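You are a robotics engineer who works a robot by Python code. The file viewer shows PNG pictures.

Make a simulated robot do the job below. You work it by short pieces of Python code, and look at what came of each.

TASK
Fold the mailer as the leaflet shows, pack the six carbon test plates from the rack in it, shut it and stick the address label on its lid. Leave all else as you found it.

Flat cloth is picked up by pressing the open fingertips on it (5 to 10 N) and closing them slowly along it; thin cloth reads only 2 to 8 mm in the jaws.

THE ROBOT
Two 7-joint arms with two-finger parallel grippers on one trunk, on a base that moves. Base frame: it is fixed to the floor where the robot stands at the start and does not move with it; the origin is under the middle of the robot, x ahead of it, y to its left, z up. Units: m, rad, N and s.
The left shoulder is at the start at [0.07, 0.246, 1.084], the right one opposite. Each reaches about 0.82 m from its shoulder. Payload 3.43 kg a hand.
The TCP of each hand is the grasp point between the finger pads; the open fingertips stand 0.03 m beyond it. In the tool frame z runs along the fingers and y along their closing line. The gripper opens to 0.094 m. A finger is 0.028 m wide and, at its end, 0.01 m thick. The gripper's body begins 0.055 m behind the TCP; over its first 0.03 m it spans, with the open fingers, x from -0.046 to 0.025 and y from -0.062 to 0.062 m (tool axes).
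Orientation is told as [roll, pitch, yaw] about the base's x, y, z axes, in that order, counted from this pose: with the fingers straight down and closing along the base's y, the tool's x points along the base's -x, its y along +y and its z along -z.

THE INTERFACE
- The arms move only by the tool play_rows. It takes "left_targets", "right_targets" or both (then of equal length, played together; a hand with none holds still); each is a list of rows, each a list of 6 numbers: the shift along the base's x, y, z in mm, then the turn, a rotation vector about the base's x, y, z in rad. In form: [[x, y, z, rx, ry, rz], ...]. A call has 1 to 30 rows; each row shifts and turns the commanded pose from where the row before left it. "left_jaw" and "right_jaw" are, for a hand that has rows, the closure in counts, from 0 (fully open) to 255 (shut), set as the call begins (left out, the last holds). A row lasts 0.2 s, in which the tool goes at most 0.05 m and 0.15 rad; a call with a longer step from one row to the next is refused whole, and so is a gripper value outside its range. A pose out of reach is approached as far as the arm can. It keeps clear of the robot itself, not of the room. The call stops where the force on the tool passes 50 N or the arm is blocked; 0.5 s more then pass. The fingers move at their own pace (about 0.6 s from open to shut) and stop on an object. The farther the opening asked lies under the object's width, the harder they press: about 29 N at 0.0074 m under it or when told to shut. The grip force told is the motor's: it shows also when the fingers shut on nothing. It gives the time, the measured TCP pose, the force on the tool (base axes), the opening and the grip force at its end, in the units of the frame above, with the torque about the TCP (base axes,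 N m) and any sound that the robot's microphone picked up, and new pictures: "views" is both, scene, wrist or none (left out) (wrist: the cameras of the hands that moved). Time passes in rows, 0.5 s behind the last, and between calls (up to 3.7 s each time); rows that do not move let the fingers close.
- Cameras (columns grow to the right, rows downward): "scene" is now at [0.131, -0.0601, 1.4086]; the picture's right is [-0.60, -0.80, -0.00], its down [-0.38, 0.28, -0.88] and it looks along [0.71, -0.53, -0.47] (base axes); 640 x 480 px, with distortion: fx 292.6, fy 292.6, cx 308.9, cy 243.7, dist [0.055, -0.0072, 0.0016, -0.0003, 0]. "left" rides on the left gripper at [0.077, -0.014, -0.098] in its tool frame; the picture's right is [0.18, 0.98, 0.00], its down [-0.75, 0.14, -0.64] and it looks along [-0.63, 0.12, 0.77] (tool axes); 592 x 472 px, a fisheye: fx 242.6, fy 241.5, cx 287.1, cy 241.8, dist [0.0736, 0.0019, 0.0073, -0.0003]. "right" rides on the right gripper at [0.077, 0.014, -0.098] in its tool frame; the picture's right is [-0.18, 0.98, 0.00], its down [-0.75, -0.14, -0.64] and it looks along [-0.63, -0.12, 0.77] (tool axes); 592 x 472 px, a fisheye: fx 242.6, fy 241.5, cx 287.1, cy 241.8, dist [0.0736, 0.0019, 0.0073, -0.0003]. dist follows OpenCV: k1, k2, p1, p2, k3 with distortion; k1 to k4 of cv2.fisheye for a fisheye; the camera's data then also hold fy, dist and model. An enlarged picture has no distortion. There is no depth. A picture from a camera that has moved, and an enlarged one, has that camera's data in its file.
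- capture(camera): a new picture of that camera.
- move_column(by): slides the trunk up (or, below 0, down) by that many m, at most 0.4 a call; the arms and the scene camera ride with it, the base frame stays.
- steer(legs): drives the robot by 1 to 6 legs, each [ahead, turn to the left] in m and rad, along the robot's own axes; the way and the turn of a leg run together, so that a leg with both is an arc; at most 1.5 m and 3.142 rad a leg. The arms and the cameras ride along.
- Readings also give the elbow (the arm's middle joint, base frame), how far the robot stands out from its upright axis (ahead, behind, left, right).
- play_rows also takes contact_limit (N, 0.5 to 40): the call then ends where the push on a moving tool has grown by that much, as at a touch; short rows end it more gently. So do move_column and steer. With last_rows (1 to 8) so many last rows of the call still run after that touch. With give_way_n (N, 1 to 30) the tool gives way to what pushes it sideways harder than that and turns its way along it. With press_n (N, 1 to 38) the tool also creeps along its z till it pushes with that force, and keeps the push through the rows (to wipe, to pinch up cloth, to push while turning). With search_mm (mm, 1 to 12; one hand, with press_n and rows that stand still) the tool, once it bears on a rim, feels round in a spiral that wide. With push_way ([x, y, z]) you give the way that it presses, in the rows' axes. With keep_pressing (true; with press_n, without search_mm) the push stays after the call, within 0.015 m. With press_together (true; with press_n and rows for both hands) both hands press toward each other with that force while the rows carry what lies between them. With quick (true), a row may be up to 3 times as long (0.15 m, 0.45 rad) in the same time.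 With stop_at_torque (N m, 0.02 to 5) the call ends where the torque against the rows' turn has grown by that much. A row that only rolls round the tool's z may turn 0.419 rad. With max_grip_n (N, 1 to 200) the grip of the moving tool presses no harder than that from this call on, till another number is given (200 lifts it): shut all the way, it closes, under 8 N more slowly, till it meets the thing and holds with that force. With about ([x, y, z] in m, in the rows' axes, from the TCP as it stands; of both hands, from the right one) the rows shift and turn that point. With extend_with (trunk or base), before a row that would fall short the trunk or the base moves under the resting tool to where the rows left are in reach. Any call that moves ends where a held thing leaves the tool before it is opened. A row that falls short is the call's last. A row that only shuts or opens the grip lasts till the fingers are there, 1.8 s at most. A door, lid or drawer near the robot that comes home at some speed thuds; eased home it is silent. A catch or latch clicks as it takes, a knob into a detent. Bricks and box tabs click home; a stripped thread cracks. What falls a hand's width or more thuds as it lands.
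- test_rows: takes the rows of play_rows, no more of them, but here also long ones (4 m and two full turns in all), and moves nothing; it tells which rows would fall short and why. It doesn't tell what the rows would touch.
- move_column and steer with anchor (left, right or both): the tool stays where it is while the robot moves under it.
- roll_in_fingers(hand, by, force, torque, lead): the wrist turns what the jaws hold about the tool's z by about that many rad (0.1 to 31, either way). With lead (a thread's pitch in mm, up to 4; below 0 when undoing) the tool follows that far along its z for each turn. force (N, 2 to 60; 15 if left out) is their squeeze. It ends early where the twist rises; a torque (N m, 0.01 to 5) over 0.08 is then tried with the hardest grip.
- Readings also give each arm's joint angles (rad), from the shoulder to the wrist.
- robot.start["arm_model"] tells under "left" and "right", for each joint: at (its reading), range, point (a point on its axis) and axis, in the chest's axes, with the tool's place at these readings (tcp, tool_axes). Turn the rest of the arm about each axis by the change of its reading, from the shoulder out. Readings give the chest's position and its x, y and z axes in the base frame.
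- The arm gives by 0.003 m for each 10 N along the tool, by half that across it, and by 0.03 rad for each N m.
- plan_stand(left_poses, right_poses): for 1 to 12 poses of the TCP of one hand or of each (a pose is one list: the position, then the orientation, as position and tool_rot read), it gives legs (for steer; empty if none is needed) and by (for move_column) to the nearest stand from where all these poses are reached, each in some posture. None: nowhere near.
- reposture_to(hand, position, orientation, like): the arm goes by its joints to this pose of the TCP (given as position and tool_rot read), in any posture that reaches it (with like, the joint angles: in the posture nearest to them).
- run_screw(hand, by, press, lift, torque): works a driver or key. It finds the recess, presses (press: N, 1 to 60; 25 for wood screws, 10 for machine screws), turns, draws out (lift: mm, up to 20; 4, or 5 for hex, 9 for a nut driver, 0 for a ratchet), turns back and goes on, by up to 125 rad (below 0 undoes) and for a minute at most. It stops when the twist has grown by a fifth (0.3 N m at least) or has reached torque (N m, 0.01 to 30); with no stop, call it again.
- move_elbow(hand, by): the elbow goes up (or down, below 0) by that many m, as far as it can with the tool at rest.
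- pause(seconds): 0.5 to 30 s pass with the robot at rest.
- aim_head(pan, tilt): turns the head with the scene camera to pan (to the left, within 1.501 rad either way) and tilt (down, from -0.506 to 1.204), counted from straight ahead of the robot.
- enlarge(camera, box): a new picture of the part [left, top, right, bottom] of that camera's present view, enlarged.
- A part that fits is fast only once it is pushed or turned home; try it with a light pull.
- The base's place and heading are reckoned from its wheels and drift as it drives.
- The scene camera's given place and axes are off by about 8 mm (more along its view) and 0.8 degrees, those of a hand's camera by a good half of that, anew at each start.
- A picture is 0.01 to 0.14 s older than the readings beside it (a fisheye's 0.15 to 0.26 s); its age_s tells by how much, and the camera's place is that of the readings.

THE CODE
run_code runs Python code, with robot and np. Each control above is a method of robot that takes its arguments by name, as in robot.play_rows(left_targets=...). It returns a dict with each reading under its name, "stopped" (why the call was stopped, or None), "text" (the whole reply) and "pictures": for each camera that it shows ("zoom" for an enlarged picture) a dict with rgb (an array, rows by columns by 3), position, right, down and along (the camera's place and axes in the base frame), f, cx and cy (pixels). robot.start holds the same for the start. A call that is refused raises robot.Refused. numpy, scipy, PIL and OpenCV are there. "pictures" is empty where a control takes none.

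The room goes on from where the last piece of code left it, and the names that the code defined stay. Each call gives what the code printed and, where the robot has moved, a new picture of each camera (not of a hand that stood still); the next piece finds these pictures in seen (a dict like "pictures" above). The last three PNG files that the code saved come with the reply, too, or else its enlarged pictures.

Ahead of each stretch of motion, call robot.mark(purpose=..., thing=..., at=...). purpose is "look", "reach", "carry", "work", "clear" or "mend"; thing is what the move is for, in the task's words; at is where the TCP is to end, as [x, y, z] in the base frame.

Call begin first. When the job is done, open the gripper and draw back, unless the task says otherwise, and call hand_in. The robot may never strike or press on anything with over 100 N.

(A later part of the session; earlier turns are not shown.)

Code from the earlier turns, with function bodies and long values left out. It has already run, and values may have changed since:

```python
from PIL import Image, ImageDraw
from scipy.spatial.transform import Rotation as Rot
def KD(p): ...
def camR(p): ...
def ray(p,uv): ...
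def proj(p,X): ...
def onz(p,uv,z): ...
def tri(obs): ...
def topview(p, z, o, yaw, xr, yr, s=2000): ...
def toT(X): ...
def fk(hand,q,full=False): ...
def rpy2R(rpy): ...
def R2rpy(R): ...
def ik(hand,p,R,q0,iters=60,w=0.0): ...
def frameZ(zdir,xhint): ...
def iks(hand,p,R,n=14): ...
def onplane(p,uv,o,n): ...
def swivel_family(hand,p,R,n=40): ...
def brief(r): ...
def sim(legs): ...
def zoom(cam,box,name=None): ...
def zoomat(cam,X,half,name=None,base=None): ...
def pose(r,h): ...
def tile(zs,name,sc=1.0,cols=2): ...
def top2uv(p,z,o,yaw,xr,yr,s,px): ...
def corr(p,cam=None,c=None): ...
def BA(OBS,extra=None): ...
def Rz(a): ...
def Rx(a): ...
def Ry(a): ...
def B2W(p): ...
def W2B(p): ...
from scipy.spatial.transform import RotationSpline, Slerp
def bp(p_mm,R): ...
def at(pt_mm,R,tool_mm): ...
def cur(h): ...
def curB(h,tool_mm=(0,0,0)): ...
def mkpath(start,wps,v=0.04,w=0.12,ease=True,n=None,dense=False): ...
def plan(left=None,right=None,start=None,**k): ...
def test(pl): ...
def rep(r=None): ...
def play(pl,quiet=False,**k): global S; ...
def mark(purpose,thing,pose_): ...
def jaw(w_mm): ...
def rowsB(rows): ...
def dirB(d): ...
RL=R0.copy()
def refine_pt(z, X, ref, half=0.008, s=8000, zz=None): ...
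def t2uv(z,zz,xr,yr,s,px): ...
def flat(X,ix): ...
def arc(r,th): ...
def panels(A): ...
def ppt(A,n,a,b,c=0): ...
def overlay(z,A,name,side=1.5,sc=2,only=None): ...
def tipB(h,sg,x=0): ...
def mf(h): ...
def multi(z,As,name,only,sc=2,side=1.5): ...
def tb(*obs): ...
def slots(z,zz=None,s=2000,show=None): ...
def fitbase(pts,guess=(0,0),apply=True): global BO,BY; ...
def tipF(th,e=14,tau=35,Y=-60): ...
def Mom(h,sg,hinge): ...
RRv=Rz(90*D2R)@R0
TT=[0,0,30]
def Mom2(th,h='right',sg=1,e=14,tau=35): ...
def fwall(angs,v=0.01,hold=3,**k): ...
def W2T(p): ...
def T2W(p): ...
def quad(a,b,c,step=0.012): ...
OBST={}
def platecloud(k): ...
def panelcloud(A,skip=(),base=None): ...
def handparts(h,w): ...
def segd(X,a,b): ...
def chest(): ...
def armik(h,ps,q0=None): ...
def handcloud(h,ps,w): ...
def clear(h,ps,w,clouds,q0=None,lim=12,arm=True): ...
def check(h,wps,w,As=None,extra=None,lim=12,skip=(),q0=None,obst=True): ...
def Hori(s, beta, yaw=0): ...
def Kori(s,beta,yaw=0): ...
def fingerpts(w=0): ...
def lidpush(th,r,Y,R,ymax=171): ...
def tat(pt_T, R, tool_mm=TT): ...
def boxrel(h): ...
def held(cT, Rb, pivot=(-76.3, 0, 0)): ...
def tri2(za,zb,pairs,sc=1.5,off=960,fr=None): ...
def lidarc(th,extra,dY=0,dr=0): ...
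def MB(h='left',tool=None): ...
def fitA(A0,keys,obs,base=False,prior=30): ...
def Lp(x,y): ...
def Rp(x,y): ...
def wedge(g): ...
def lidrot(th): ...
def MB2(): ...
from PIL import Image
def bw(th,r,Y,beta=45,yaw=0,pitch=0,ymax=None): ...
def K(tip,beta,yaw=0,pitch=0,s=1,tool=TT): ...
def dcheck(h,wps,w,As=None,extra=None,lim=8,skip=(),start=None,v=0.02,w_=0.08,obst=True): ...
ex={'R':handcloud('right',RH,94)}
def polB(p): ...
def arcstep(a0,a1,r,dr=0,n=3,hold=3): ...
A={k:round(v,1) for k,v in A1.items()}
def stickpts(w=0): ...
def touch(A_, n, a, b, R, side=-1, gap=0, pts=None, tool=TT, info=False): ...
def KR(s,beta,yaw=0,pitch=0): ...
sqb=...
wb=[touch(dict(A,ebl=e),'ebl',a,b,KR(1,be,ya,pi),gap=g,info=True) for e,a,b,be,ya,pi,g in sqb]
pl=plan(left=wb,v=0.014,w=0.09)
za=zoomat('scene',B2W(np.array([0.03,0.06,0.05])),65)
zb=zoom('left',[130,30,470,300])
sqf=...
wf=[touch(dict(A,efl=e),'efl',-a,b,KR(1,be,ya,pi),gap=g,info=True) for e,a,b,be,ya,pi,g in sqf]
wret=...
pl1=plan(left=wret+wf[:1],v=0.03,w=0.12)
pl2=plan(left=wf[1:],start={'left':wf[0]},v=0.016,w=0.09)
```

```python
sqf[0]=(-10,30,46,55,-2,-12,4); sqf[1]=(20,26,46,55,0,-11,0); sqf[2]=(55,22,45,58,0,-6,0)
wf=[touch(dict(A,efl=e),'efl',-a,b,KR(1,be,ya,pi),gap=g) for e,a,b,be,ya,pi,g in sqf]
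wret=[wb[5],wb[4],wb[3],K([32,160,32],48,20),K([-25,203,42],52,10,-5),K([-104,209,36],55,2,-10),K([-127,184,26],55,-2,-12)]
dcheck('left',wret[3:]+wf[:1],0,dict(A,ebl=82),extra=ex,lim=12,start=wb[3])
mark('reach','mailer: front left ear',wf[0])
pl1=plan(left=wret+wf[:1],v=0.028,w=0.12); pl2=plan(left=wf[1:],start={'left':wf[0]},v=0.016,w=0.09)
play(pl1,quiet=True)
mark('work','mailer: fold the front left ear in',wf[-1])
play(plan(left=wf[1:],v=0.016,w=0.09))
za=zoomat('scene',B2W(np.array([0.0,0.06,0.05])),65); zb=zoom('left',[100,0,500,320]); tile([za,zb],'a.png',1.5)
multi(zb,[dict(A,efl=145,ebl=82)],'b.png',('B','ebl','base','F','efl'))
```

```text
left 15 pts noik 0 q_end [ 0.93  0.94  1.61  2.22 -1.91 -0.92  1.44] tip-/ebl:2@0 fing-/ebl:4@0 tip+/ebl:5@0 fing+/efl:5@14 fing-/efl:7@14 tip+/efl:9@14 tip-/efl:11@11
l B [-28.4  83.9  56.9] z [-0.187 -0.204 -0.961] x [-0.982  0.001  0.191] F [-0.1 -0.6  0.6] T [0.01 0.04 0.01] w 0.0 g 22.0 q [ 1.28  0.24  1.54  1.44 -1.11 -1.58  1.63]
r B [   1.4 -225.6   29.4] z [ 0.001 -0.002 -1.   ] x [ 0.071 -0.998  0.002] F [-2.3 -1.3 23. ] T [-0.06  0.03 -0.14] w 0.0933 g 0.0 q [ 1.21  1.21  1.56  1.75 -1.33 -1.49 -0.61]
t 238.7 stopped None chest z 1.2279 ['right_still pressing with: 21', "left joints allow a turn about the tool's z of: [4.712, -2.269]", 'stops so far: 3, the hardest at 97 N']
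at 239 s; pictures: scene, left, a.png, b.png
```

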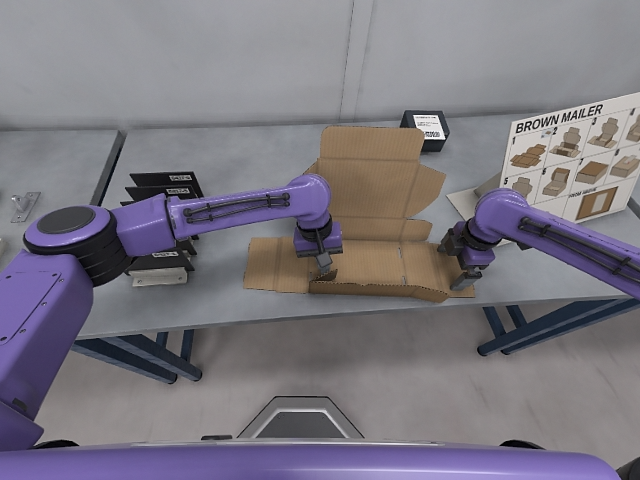

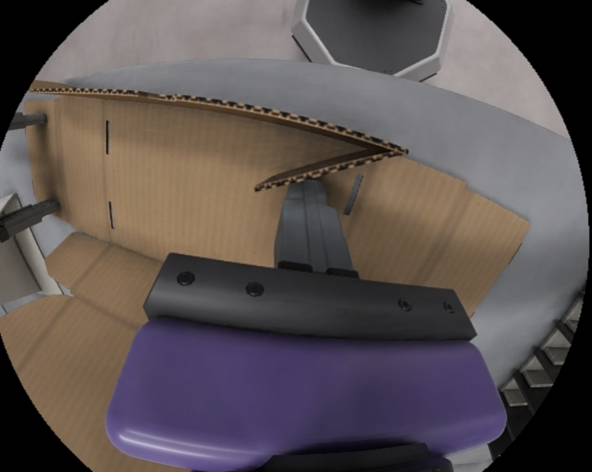

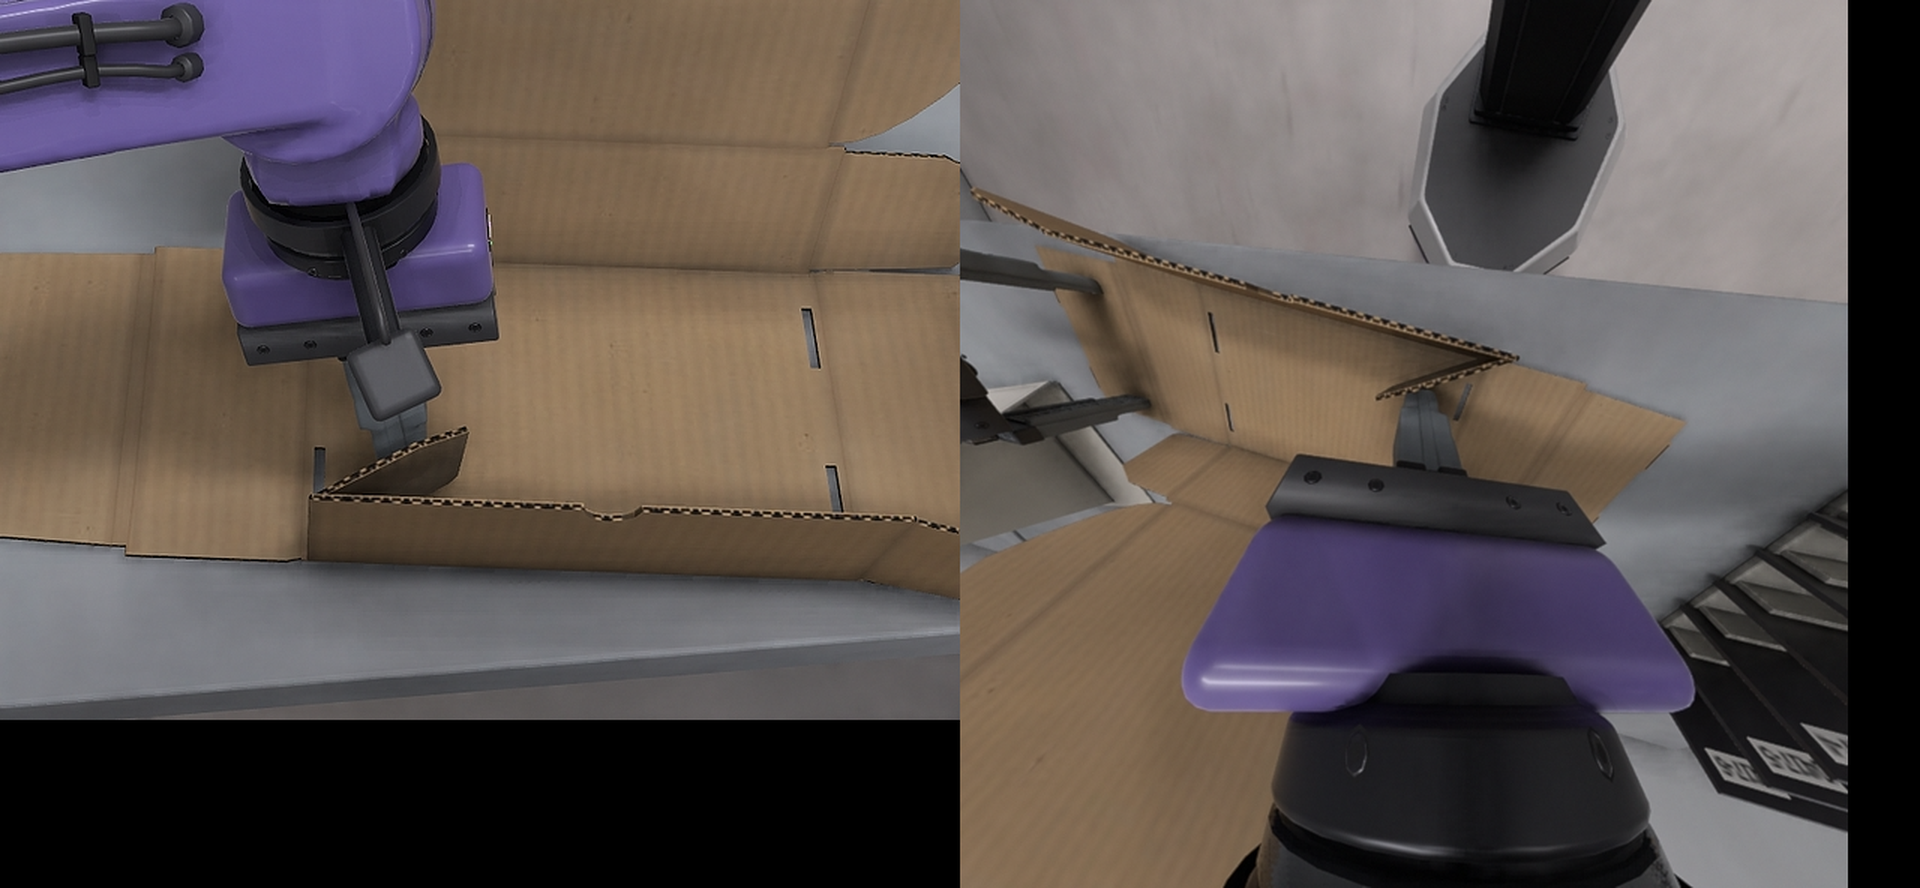

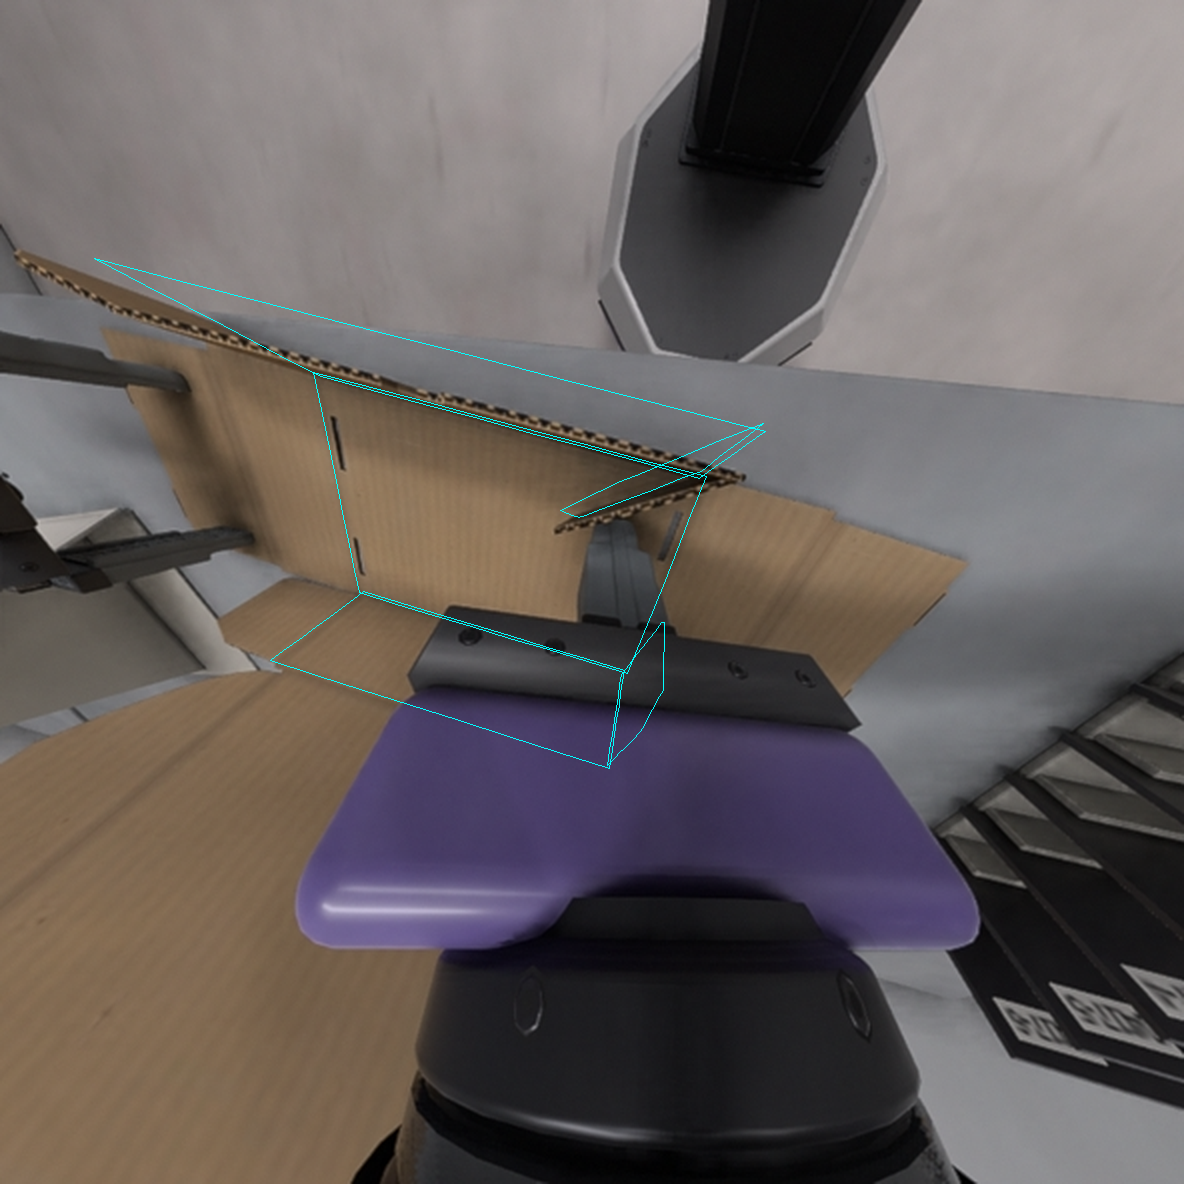

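```python
A2,_=fitA(dict(A,efl=148,F=88),['F','efl','B'],[(za,Lp(466,430),'efl',(-55,71.6,0)),(za,Lp(313,496),'F',(-72.6,115,0)),(za,Lp(915,519),'F',(-72.6,-115,0)),(zb,Rp(1379,398),'efl',(-55,71.6,0)),(zb,Rp(1514,358),'F',(-72.6,115,0)),(za,Lp(846,150),'B',(72.6,-115,0))])
za=zoomat('scene',B2W(np.array([0.06,0.0,0.12])),100)
multi(za,[dict(A,B=b) for b in (77,72,67)],'b.png',('B','lid','tuck','wl','wr','ebr'))
```

```text
{'F': 87.0, 'efl': 147.7, 'B': 73.3} res mm [0.1 0.5 1.  0.7 1.7 0.4]
at 239 s; pictures: b.png
```

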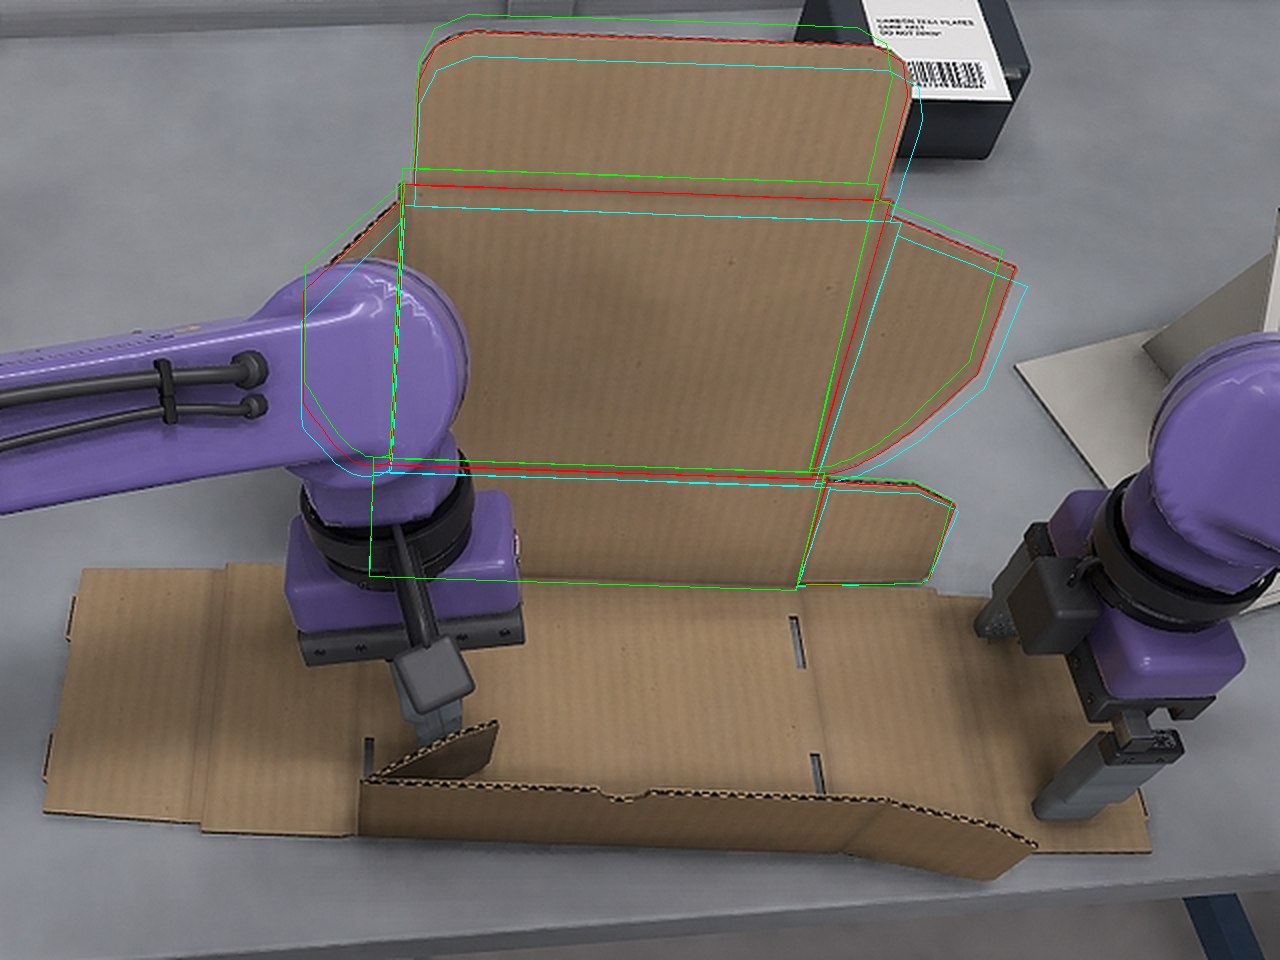

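```python
A.update(B=72,F=85,efl=84,ebl=82)
LH=at([0,208,0],RL,TT); exL={'L':handcloud('left',LH,94)}
wret=[wf[5],wf[4],wf[3],K([-36,158,28],68,0),K([-15,196,30],84,0)]
dcheck('left',wret[3:],0,A,extra=ex,lim=15,start=wf[3])
dcheck('left',[at([-3,207,14],RL,TT),LH],94,A,extra=ex,lim=15,start=wret[-1])
sqb=[(-4,28,46,48,0,5,4),(25,24,46,48,3,3,0),(55,22,45,48,13,0,0),(85,20,44,49,27,0,0),(110,18,47,52,36,0,0),(128,16,57,55,41,0,0),(138,15,65,56,43,0,0),(146,15,68,56,44,0,0)]
wb=[touch(dict(A,ebr=e,B=B_),'ebr',a,-b,KR(-1,be,ya,pi),gap=g,info=True) for (e,a,b,be,ya,pi,g),B_ in zip(sqb,(72,75,77,77,77,77,77,77))]
check('right',wb,0,[dict(A,ebr=s[0]) for s in sqb],extra=exL,lim=25)
wf=[touch(dict(A,efr=e,F=F_),'efr',-a,-b,KR(-1,be,ya,pi),gap=g,info=True) for (e,a,b,be,ya,pi,g),F_ in zip(sqf,(78,80,80,80,80,80,80))]
check('right',wf,0,[dict(A,efr=s[0],ebr=82,F=80) for s in sqf],extra=exL,lim=25)
```

```text
left 8 pts noik 0 q_end [ 1.31  0.58  1.51  1.75 -1.32 -1.57  1.63] tip-/efl:2@0 fing-/efl:5@0 tip+/efl:10@0
left 5 pts noik 0 q_end [ 1.31  0.5   1.44  1.63 -1.34 -1.6   1.62] tip+/il:1@4 tip-/ol:1@4 any/table:3@4 fing-/efl:13@0
ebr -4 tip [ 115. -159.   15.] contact [ 61. -57.] tool pt [14. 16. -6.]
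ebr 25 tip [  80. -165.   22.] contact [ 45. -53.] tool pt [14. 16. 12.]
ebr 55 tip [  55. -155.   26.] contact [ 26. -50.] tool pt [14. 10. 30.]
ebr 85 tip [  39. -134.   28.] contact [ 24. -53.] tool pt [14. 10. 30.]
ebr 110 tip [  33. -111.   27.] contact [ 22. -59.] tool pt [14. 10. 30.]
ebr 128 tip [ 30. -88.  26.] contact [ 20. -71.] tool pt [14. 10. 30.]
ebr 138 tip [ 30. -73.  25.] contact [ 24. -53.] tool pt [-14.  10.  30.]
ebr 146 tip [ 34. -65.  24.] contact [ 24. -57.] tool pt [-14.  10.  30.]
0 ok [ 1.2   0.77  1.58  0.8  -0.35 -1.59  0.33] wrist/leaflet:-29 fore/leaflet:-18 fing+/ebr:5 fing-/ebr:5 tip+/ebr:10 any/table:11 tip-/ebr:11 body/wr:13
1 ok [ 1.19  1.    1.57  1.17 -0.45 -1.38  0.35] fing+/ebr:0 tip+/ebr:1 fing-/ebr:6 tip-/ebr:6 wrist/leaflet:12 body/wr:17 tip-/or:17 any/table:18 body/leaflet:23
2 ok [ 1.17  1.2   1.55  1.5  -0.61 -1.04  0.42] tip+/ebr:2 fing+/ebr:3 tip-/ebr:7 fing-/ebr:12 tip-/or:21 any/table:22
3 ok [ 1.2   1.31  1.47  1.77 -0.92 -0.72  0.74] tip+/ebr:3 fing+/ebr:7 tip-/ebr:8 fing-/ebr:17 tip-/or:23 any/table:24
4 ok [ 1.29  1.31  1.37  1.91 -1.34 -0.61  1.25] tip+/ebr:3 fing+/ebr:10 tip-/ebr:10 fing-/ebr:20 tip-/base:22 tip-/or:22 any/table:24
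5 ok [ 1.34  1.26  1.32  1.98 -1.62 -0.65  1.65] tip+/ebr:3 tip-/ebr:9 fing+/ebr:11 tip-/base:21 fing-/ebr:22 any/table:23
6 ok [ 1.34  1.22  1.32  1.99 -1.72 -0.69  1.82] tip+/ebr:4 tip-/ebr:10 fing+/ebr:12 tip-/base:20 any/table:22 fing-/ebr:22
7 ok [ 1.34  1.19  1.32  1.99 -1.76 -0.69  1.89] tip+/ebr:5 tip-/ebr:10 fing+/ebr:12 tip-/base:20 any/table:21 fing-/ebr:22
efr -10 tip [-115. -156.   21.] contact [-43. -71.] tool pt [-14. -16.   3.]
efr 20 tip [ -81. -164.   24.] contact [-32. -43.] tool pt [-14.  10.  30.]
efr 55 tip [ -53. -154.   25.] contact [-26. -52.] tool pt [-14.  10.  30.]
efr 85 tip [ -36. -130.   24.] contact [-20. -59.] tool pt [-14.  10.  30.]
efr 112 tip [ -26. -109.   24.] contact [-23. -44.] tool pt [14. 10. 30.]
efr 132 tip [-26. -90.  23.] contact [-22. -54.] tool pt [14. 10. 30.]
efr 145 tip [-32. -77.  21.] contact [-22. -59.] tool pt [14. 10. 30.]
0 ok [ 1.05  1.69  1.48  2.15 -0.97 -0.78  0.19] fing-/efr:6 fing+/efr:9 tip-/efr:9 tip+/efr:11
1 ok [ 1.07  1.61  1.52  2.05 -0.91 -0.84  0.23] tip+/efr:3 fing+/efr:4 tip-/efr:5 fing-/efr:8 any/table:19 tip-/or:20
2 ok [ 1.1   1.48  1.57  1.96 -0.96 -0.99  0.46] tip+/efr:3 fing+/efr:4 tip-/efr:9 fing-/efr:15 tip-/or:20 any/table:21
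3 ok [ 1.15  1.33  1.58  1.89 -1.01 -1.15  0.72] tip+/efr:2 fing+/efr:5 tip-/efr:10 fing-/efr:18 tip-/or:21 any/table:22
4 ok [ 1.22  1.18  1.56  1.84 -1.06 -1.35  0.99] tip+/efr:2 fing+/efr:5 tip-/efr:11 fing-/efr:17 tip-/base:21 tip-/or:21 any/table:22 fing-/ebr:23 tip-/ebr:23
5 ok [ 1.27  1.06  1.53  1.8  -1.06 -1.49  1.17] tip+/efr:3 fing+/efr:5 tip-/efr:9 fing-/efr:15 tip-/base:20 any/table:21 tip+/base:22
6 ok [ 1.29  1.01  1.51  1.8  -1.05 -1.54  1.24] tip+/efr:2 fing+/efr:6 tip-/efr:7 fing-/efr:13 tip-/base:19 any/table:20 tip+/base:20
at 239 s; pictures: none, as the robot has not moved
```

```python
sqb=[(-4,34,50,50,26,0,3),(25,26,48,50,23,0,0),(55,22,46,50,23,0,0),(85,20,45,50,29,0,0),(110,18,47,52,36,0,0),(128,16,56,55,41,0,0),(138,15,65,56,43,0,0),(146,15,68,56,44,0,0)]
wb=[touch(dict(A,ebr=e,B=B_),'ebr',a,-b,KR(-1,be,ya,pi),gap=g,info=True) for (e,a,b,be,ya,pi,g),B_ in zip(sqb,(72,75,77,77,77,77,77,77))]
check('right',wb[:3],0,[dict(A,ebr=s[0]) for s in sqb],extra=exL,lim=40)
print(np.round(W2B(OBST['leaflet'][[0,-1]])*1000))
LB=W2B(OBST['leaflet'])*1000
for z0 in (0,60,120,180,240):
    m=(abs(LB[:,2]-z0)<12); print(z0,np.round(LB[m][np.argmin(np.linalg.norm(LB[m][:,:2]-[90,-200],axis=1))]))
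```

```text
ebr -4 tip [ 128. -162.   17.] contact [ 51. -71.] tool pt [ 14.  -8. -12.]
ebr 25 tip [  84. -168.   23.] contact [ 58. -63.] tool pt [14. 16. -6.]
ebr 55 tip [  55. -156.   26.] contact [ 26. -48.] tool pt [14. 10. 30.]
ebr 85 tip [  38. -135.   28.] contact [ 24. -54.] tool pt [14. 10. 30.]
ebr 110 tip [  33. -111.   27.] contact [ 22. -59.] tool pt [14. 10. 30.]
ebr 128 tip [ 31. -88.  25.] contact [ 20. -70.] tool pt [14. 10. 30.]
ebr 138 tip [ 30. -73.  25.] contact [ 24. -53.] tool pt [-14.  10.  30.]
ebr 146 tip [ 34. -65.  24.] contact [ 24. -57.] tool pt [-14.  10.  30.]
0 ok [ 1.17  1.04  1.58  1.3  -0.72 -0.95  0.61] fing-/ebr:2 fing+/ebr:4 body/wr:7 any/table:14 tip-/ebr:18 tip+/ebr:20 wrist/leaflet:24 body/leaflet:35 fing-/or:35
1 ok [ 1.16  1.18  1.58  1.48 -0.73 -0.94  0.58] fing+/ebr:-2 fing-/ebr:3 tip+/ebr:4 tip-/ebr:6 tip-/or:18 any/table:20 tip+/or:25 tip-/sr:25 body/wr:26
2 ok [ 1.15  1.27  1.55  1.63 -0.8  -0.87  0.63] tip+/ebr:1 fing+/ebr:2 tip-/ebr:6 fing-/ebr:9 tip-/or:21 any/table:23 tip+/or:28 fing-/or:30 fing-/sr:31
[[  65. -339.   -3.]
 [ 387. -671.   -3.]]
0 [ 132. -314.   -3.]
60 [ 103. -325.   68.]
120 [ 130. -314.  118.]
180 [ 157. -304.  169.]
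240 [ 189. -292.  229.]
at 239 s; pictures: none, as the robot has not moved
```

```python
wfl=[touch(dict(A,efl=e,F=85),'efl',-a,b,KR(1,be,ya,pi),gap=g) for e,a,b,be,ya,pi,g in sqf]
wret=[wfl[5],wfl[4],wfl[3],K([-36,158,28],70,0),K([-12,198,32],86,0)]
wR1=[at([3,-228,22],RRv,TT),at([12,-226,42],Rot.from_rotvec(0.15*Rot.from_matrix(KR(-1,55,20)@RRv.T).as_rotvec()).as_matrix()@RRv,TT)]
wR2=[K([55,-214,45],62,22,0,s=-1),K([112,-207,36],52,26,0,s=-1),K([131,-186,23],50,26,0,s=-1),wb[0]]
dcheck('right',wR1,94,A,lim=15); dcheck('right',wR2,0,A,lim=30,start=wR1[-1],extra=exL)
mark('reach','mailer: hold the left side flap',LH)
play(plan(left=wret,v=0.03,w=0.12),quiet=True)
play(plan(left=[at([-2,207,14],RL,TT),at([0,208,2.5],RL,TT)],right=wR1,v=0.015,w=0.12),left_jaw=0)
```

```text
right 8 pts noik 0 q_end [ 1.28  1.22  1.59  1.69 -1.12 -1.59 -0.34] tip+/ir:1@0 tip-/ir:1@0 any/table:2@0 tip-/sr:10@0
right 30 pts noik 0 q_end [ 1.16  1.04  1.6   1.3  -0.73 -0.96  0.61] fing-/ebr:2@29 fing+/ebr:4@29 body/wr:7@29 tip+/ebr:10@25 sbox/leaflet:13@26 any/table:14@29 tip-/ebr:16@26 wrist/leaflet:16@27 body/leaflet:18@26
l B [  0.5 208.1  31.8] z [-0.002  0.007 -1.   ] x [-1.    -0.003  0.002] F [ 0.3 -0.3 -0.2] T [-0.06 -0.05  0.01] w 0.0939 g 0.1 q [ 1.3   0.51  1.46  1.64 -1.34 -1.63  1.65]
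r B [  13.5 -228.2   62.7] z [-0.056  0.102 -0.993] x [-0.27  -0.959 -0.083] F [-0.2 -0.8  0.7] T [ 0.03  0.01 -0.02] w 0.0934 g 0.0 q [ 1.3   1.22  1.56  1.69 -1.12 -1.57 -0.35]
t 243.5 stopped None chest z 1.2279 ["left joints allow a turn about the tool's z of: [4.712, -1.396]", "right joints allow a turn about the tool's z of: [3.316, -2.618]", 'stops so far: 3, the hardest at 97 N']
at 243 s; pictures: scene, right, left
```

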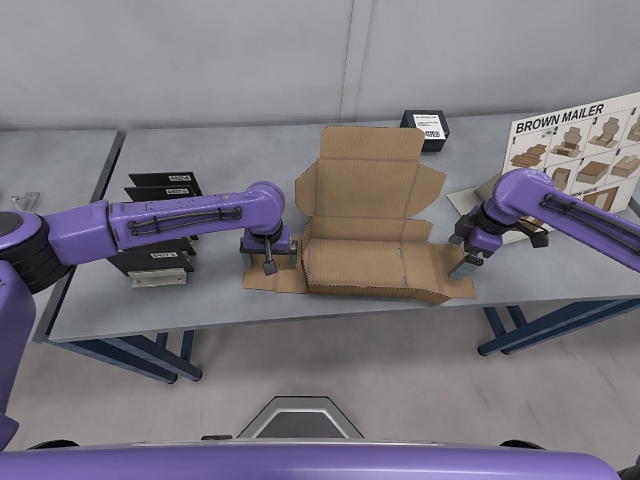

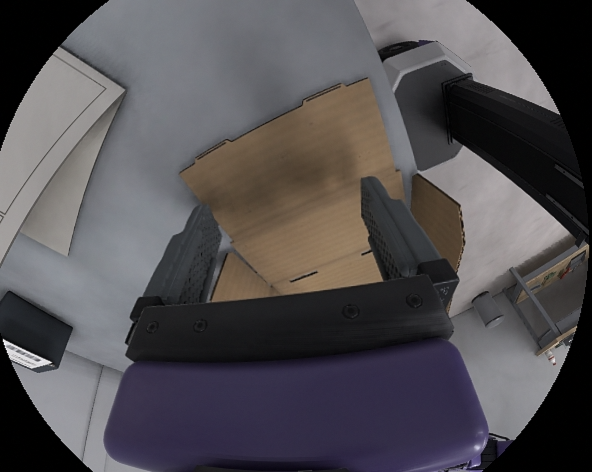

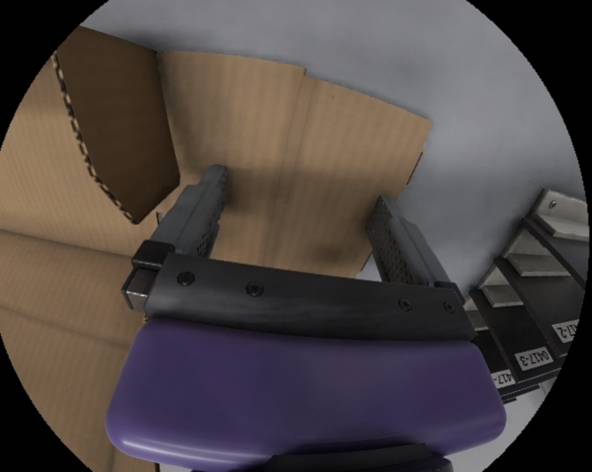

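```python
mark('work','mailer: hold the blank down',LH)
play({'left_targets':[[0]*6]*6},press_n=21,keep_pressing=True)
za=zoomat('scene',B2W(np.array([0.0,0.06,0.05])),65)
zr=robot.capture(camera='right')['pictures']['right']; zr['cam']='right'
zs=zoom('scene',[400,70,640,250])
def dots(z,Xw,col=(255,0,0)):
    im=Image.fromarray(z['rgb'].copy()); d=ImageDraw.Draw(im); zc=corr(z); Xw=Xw[((Xw-zc['position'])@zc['along'])>0.02]
    for u,v in proj(zc,Xw): d.ellipse([u-1,v-1,u+1,v+1],fill=col)
    return np.array(im)
tile([dots(zs,OBST['leaflet']),dots(zr,OBST['leaflet'])],'a.png',1.4)
multi(za,[dict(A,efl=84,ebl=82)],'b.png',('B','ebl','base','F','efl'))
```

```text
l B [ -0.9 206.6  31. ] z [ 0.003  0.004 -1.   ] x [-1.    -0.001 -0.003] F [-0.1  4.8 20.6] T [-0.16  0.05 -0.02] w 0.0937 g 0.0 q [ 1.3   0.5   1.46  1.64 -1.35 -1.61  1.63]
r B [  11.4 -227.8   62.1] z [-0.055  0.101 -0.993] x [-0.27  -0.959 -0.083] F [ 0.4  0.7 -0.3] T [-0.01  0.02  0.01] w 0.0934 g 0.0 q [ 1.3   1.22  1.56  1.69 -1.12 -1.57 -0.35]
t 245.0 stopped None chest z 1.2285 ['left_mean force: [1.63, 2.67, 16.61]', 'left_still pressing with: 21', 'right_mean force: [0.1, 0.1, -0.18]', "left joints allow a turn about the tool's z of: [4.538, -1.396]", 'stops so far: 3, the hardest at 97 N']
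at 245 s; pictures: scene, a.png, b.png
```

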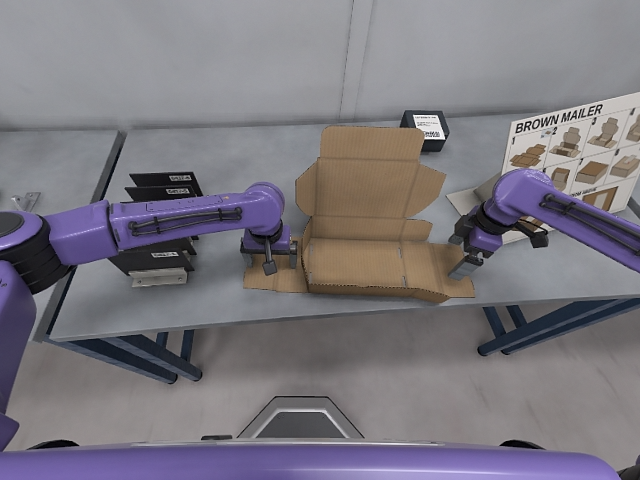

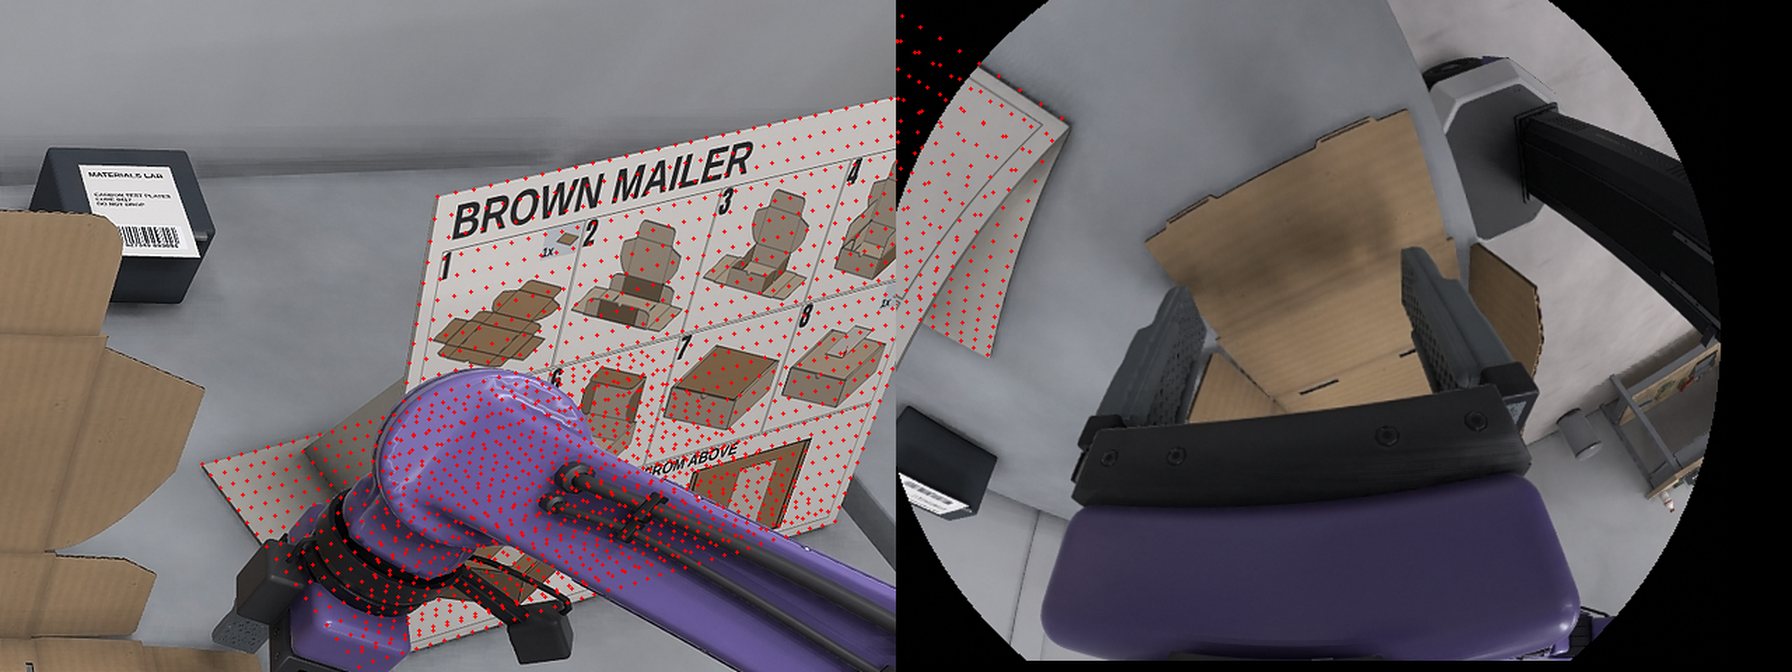

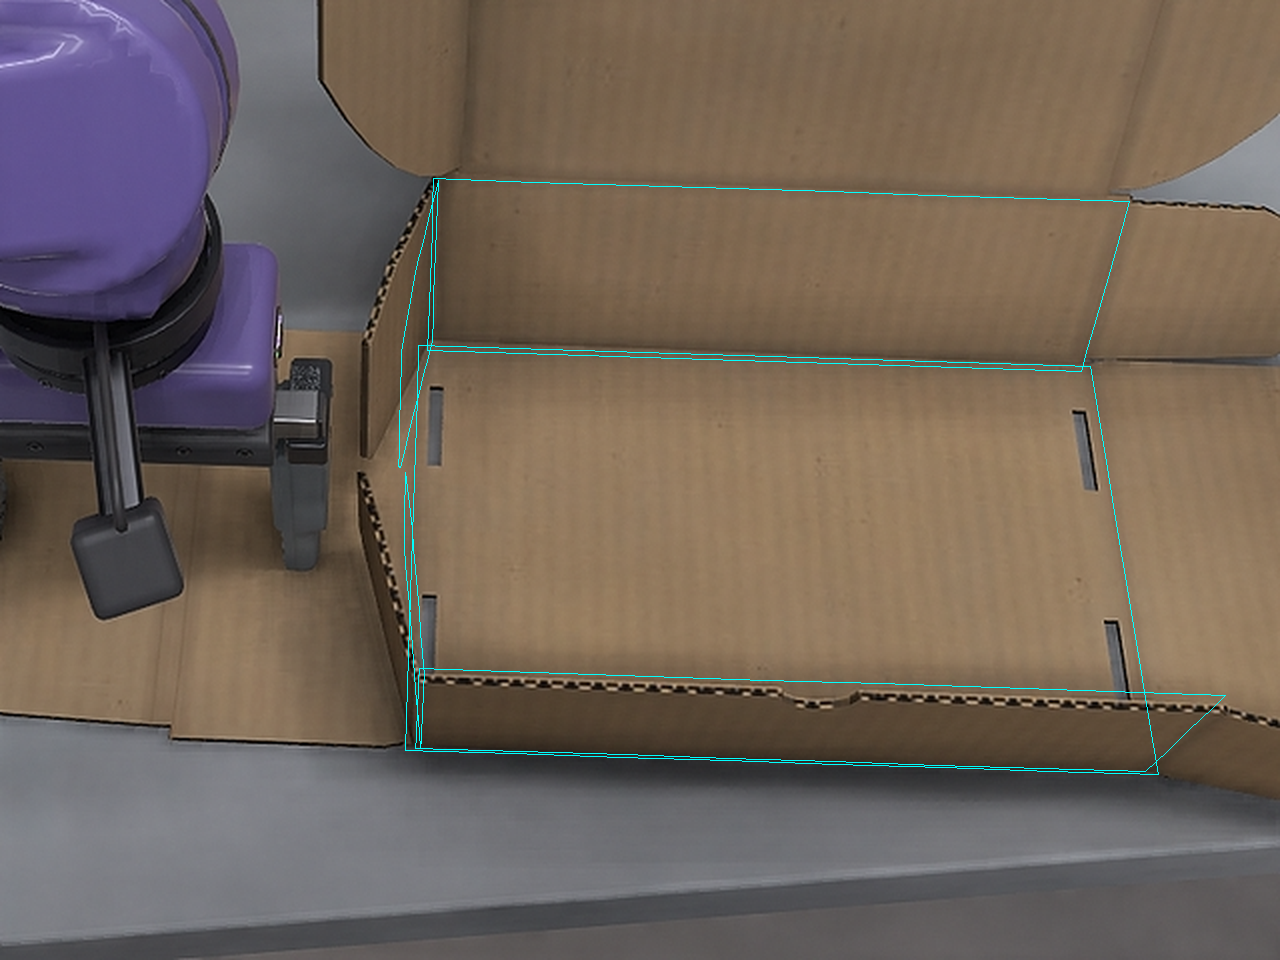

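```python
A.update(B=72,F=83,efl=73,ebl=73)
sqb=[(-4,34,50,51,28,0,3),(25,26,48,50,24,0,0),(55,22,46,50,23,0,0),(85,20,45,50,29,0,0),(110,18,47,52,36,0,0),(128,16,56,55,41,0,0),(140,15,65,56,44,0,0),(151,15,68,57,47,0,0),(161,15,68,58,50,0,0)]
wb=[touch(dict(A,ebr=e,B=B_),'ebr',a,-b,KR(-1,be,ya,pi),gap=g,info=True) for (e,a,b,be,ya,pi,g),B_ in zip(sqb,(72,75,77,77,77,77,77,77,77))]
check('right',wb[-3:],0,[dict(A,ebr=s[0]) for s in sqb[-3:]],extra=exL,lim=20)
def Rmix(Ra,Rb,t): return Slerp([0,1],Rot.from_matrix([Ra,Rb]))(t).as_matrix()
R_now=curB('right')[1]; Rk=KR(-1,53,31)
wR2=[at([30,-218,42],Rmix(R_now,Rk,0.55),TT),at([75,-210,40],Rk,TT),at([116,-204,32],Rk,TT),K([133,-183,22],52,30,0,s=-1),wb[0]]
dcheck('right',wR2,0,A,lim=30,extra=exL)
pl=plan(right=wR2,v=0.03,w=0.135); test(pl)
```

```text
ebr -4 tip [ 130. -162.   17.] contact [ 54. -71.] tool pt [ 14.  -8. -15.]
ebr 25 tip [  84. -169.   23.] contact [ 58. -63.] tool pt [14. 16. -6.]
ebr 55 tip [  55. -156.   26.] contact [ 26. -48.] tool pt [14. 10. 30.]
ebr 85 tip [  38. -135.   28.] contact [ 24. -54.] tool pt [14. 10. 30.]
ebr 110 tip [  33. -111.   27.] contact [ 22. -59.] tool pt [14. 10. 30.]
ebr 128 tip [ 31. -88.  25.] contact [ 20. -70.] tool pt [14. 10. 30.]
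ebr 140 tip [ 32. -72.  24.] contact [ 24. -53.] tool pt [-14.  10.  30.]
ebr 151 tip [ 38. -61.  23.] contact [ 24. -57.] tool pt [-14.  10.  30.]
ebr 161 tip [ 46. -55.  21.] contact [ 24. -58.] tool pt [-14.  10.  30.]
0 ok [ 1.25  1.21  1.42  2.   -1.75 -0.72  1.87] tip+/ebr:4 tip-/ebr:10 fing+/ebr:12
1 ok [ 1.26  1.16  1.42  1.99 -1.82 -0.77  2.02] tip+/ebr:5 tip-/ebr:10 fing+/ebr:12 tip-/base:19
2 ok [ 1.26  1.11  1.42  1.96 -1.86 -0.81  2.14] tip+/ebr:5 tip-/ebr:10 fing+/ebr:12 tip-/base:17 any/table:19
right 31 pts noik 0 q_end [ 1.2   1.04  1.55  1.32 -0.76 -0.91  0.66] fing-/ebr:2@30 body/wr:4@30 fing+/ebr:5@30 tip+/ebr:8@26 any/table:13@30 tip-/ebr:15@26 sbox/leaflet:20@27 wrist/leaflet:23@28 body/leaflet:27@27
TEST 19 rows: every row is in reach
at 245 s; pictures: scene
```

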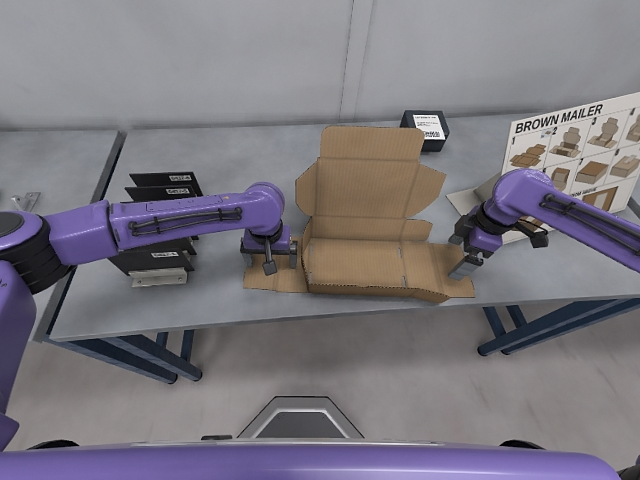

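```python
mark('reach','mailer: back right ear',wb[0])
play(pl,right_jaw=255)
zb=zoom('right',[130,30,470,300]); multi(zb,[A],'b.png',('B','ebr','base','wr','lid'))
```

```text
l B [ -0.8 206.5  31. ] z [ 0.003  0.004 -1.   ] x [-1.    -0.001 -0.003] F [ 0.5  3.4 20.2] T [-0.17  0.1  -0.04] w 0.0937 g 0.0 q [ 1.31  0.51  1.46  1.64 -1.35 -1.61  1.63]
r B [ 121.4 -177.6   41.6] z [ 0.297  0.556 -0.776] x [-0.881  0.473  0.002] F [ 0.6  0.4 -0.4] T [-0.01  0.02  0.03] w 0.0 g 20.5 q [ 1.2   1.05  1.56  1.33 -0.77 -0.92  0.68]
t 249.4 stopped None chest z 1.2264 ['left_still pressing with: 21', "right joints allow a turn about the tool's z of: [3.316, -3.84]", 'stops so far: 3, the hardest at 97 N']
at 249 s; pictures: scene, right, b.png
```

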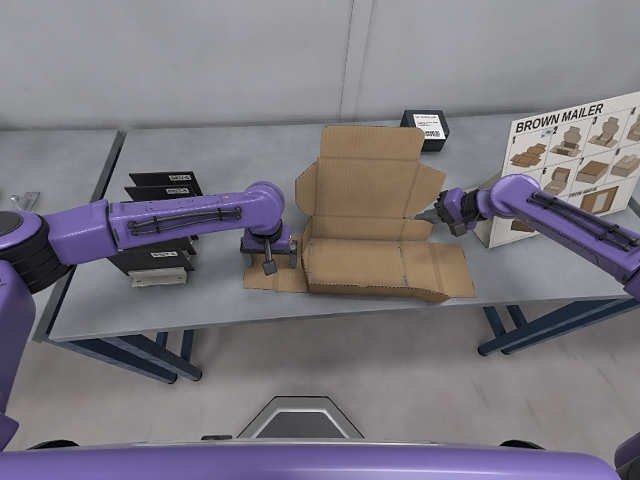

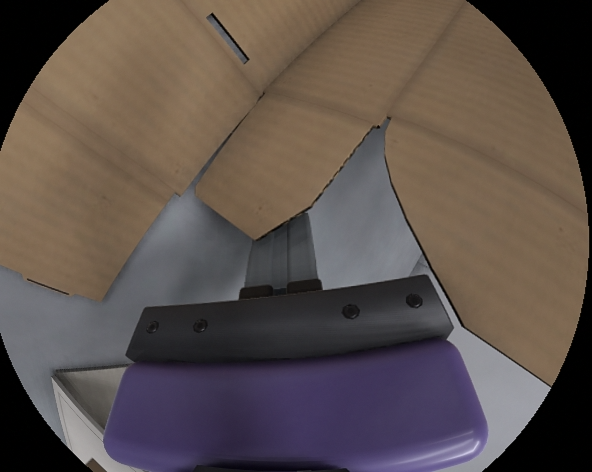

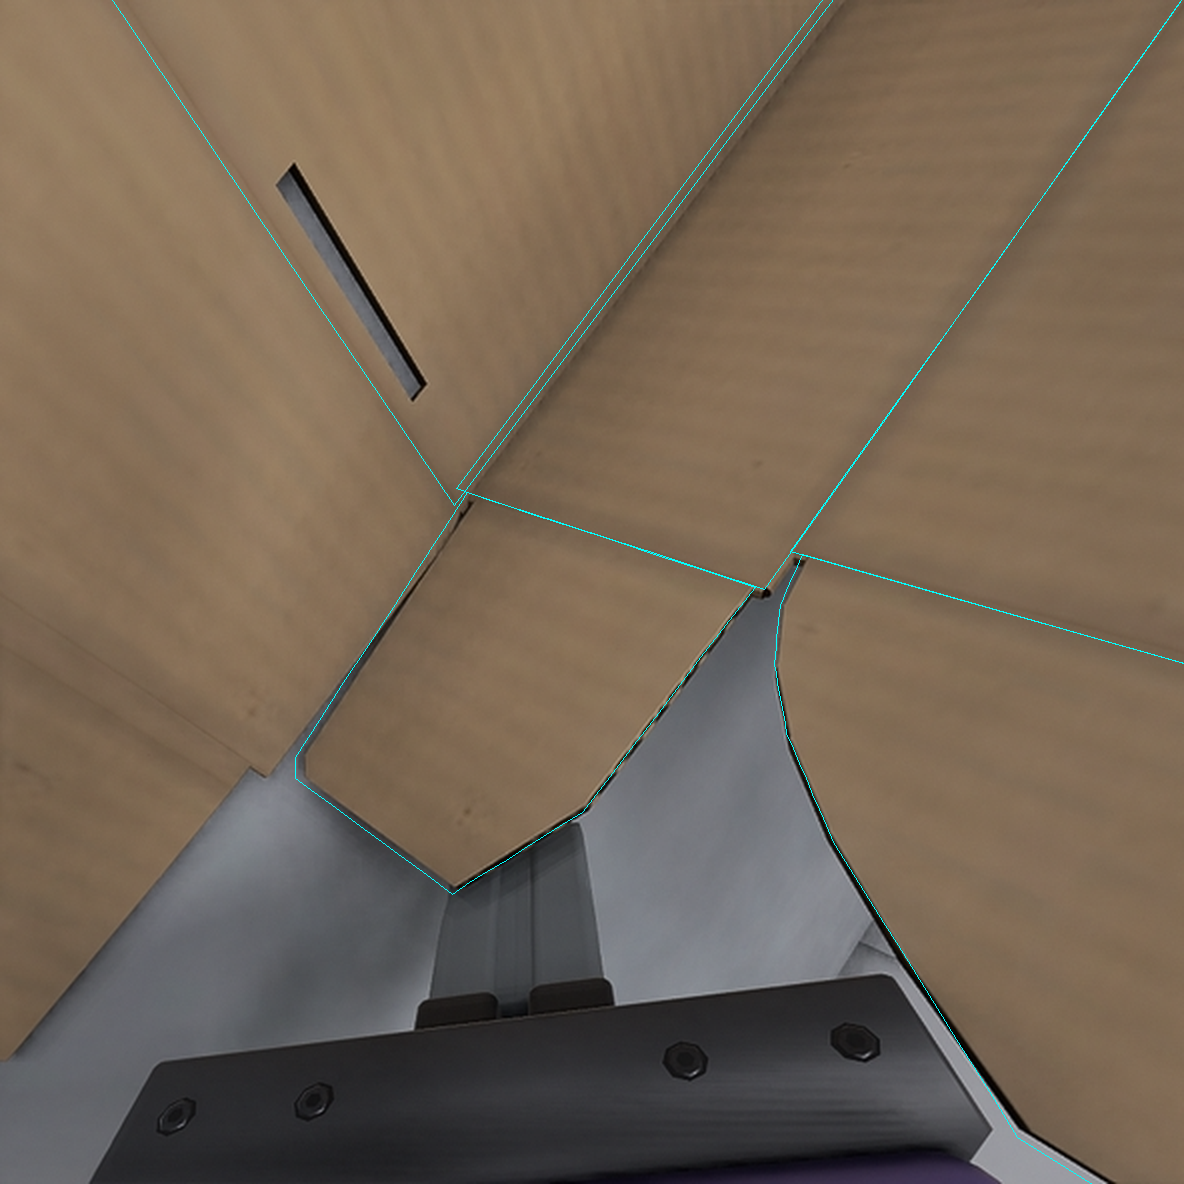

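```python
mark('work','mailer: fold the back right ear in',wb[-1])
play(plan(right=wb[1:],v=0.015,w=0.09))
za=zoomat('scene',B2W(np.array([0.03,-0.04,0.05])),65); zb=zoom('right',[130,30,470,300]); tile([za,zb],'a.png',1.5)
multi(zb,[dict(A,ebr=161,B=77),dict(A,ebr=155,B=77)],'b.png',('B','ebr','base'))
```

```text
l B [ -0.9 206.4  31. ] z [ 0.006  0.001 -1.   ] x [-1.     0.003 -0.006] F [ 0.7  3.6 21.5] T [-0.19  0.06 -0.08] w 0.0938 g 0.0 q [ 1.3   0.5   1.46  1.64 -1.35 -1.61  1.63]
r B [ 37.5 -66.5  44.7] z [ 0.409  0.347 -0.844] x [-0.646  0.763  0.001] F [-0.6 -0.7  0.8] T [ 0.   -0.03  0.03] w 0.0 g 20.9 q [ 1.25  1.12  1.44  1.96 -1.84 -0.81  2.11]
t 253.6 stopped None chest z 1.2267 ['left_still pressing with: 21', "right joints allow a turn about the tool's z of: [0.873, -6.283]", 'stops so far: 3, the hardest at 97 N']
at 254 s; pictures: scene, right, a.png, b.png
```

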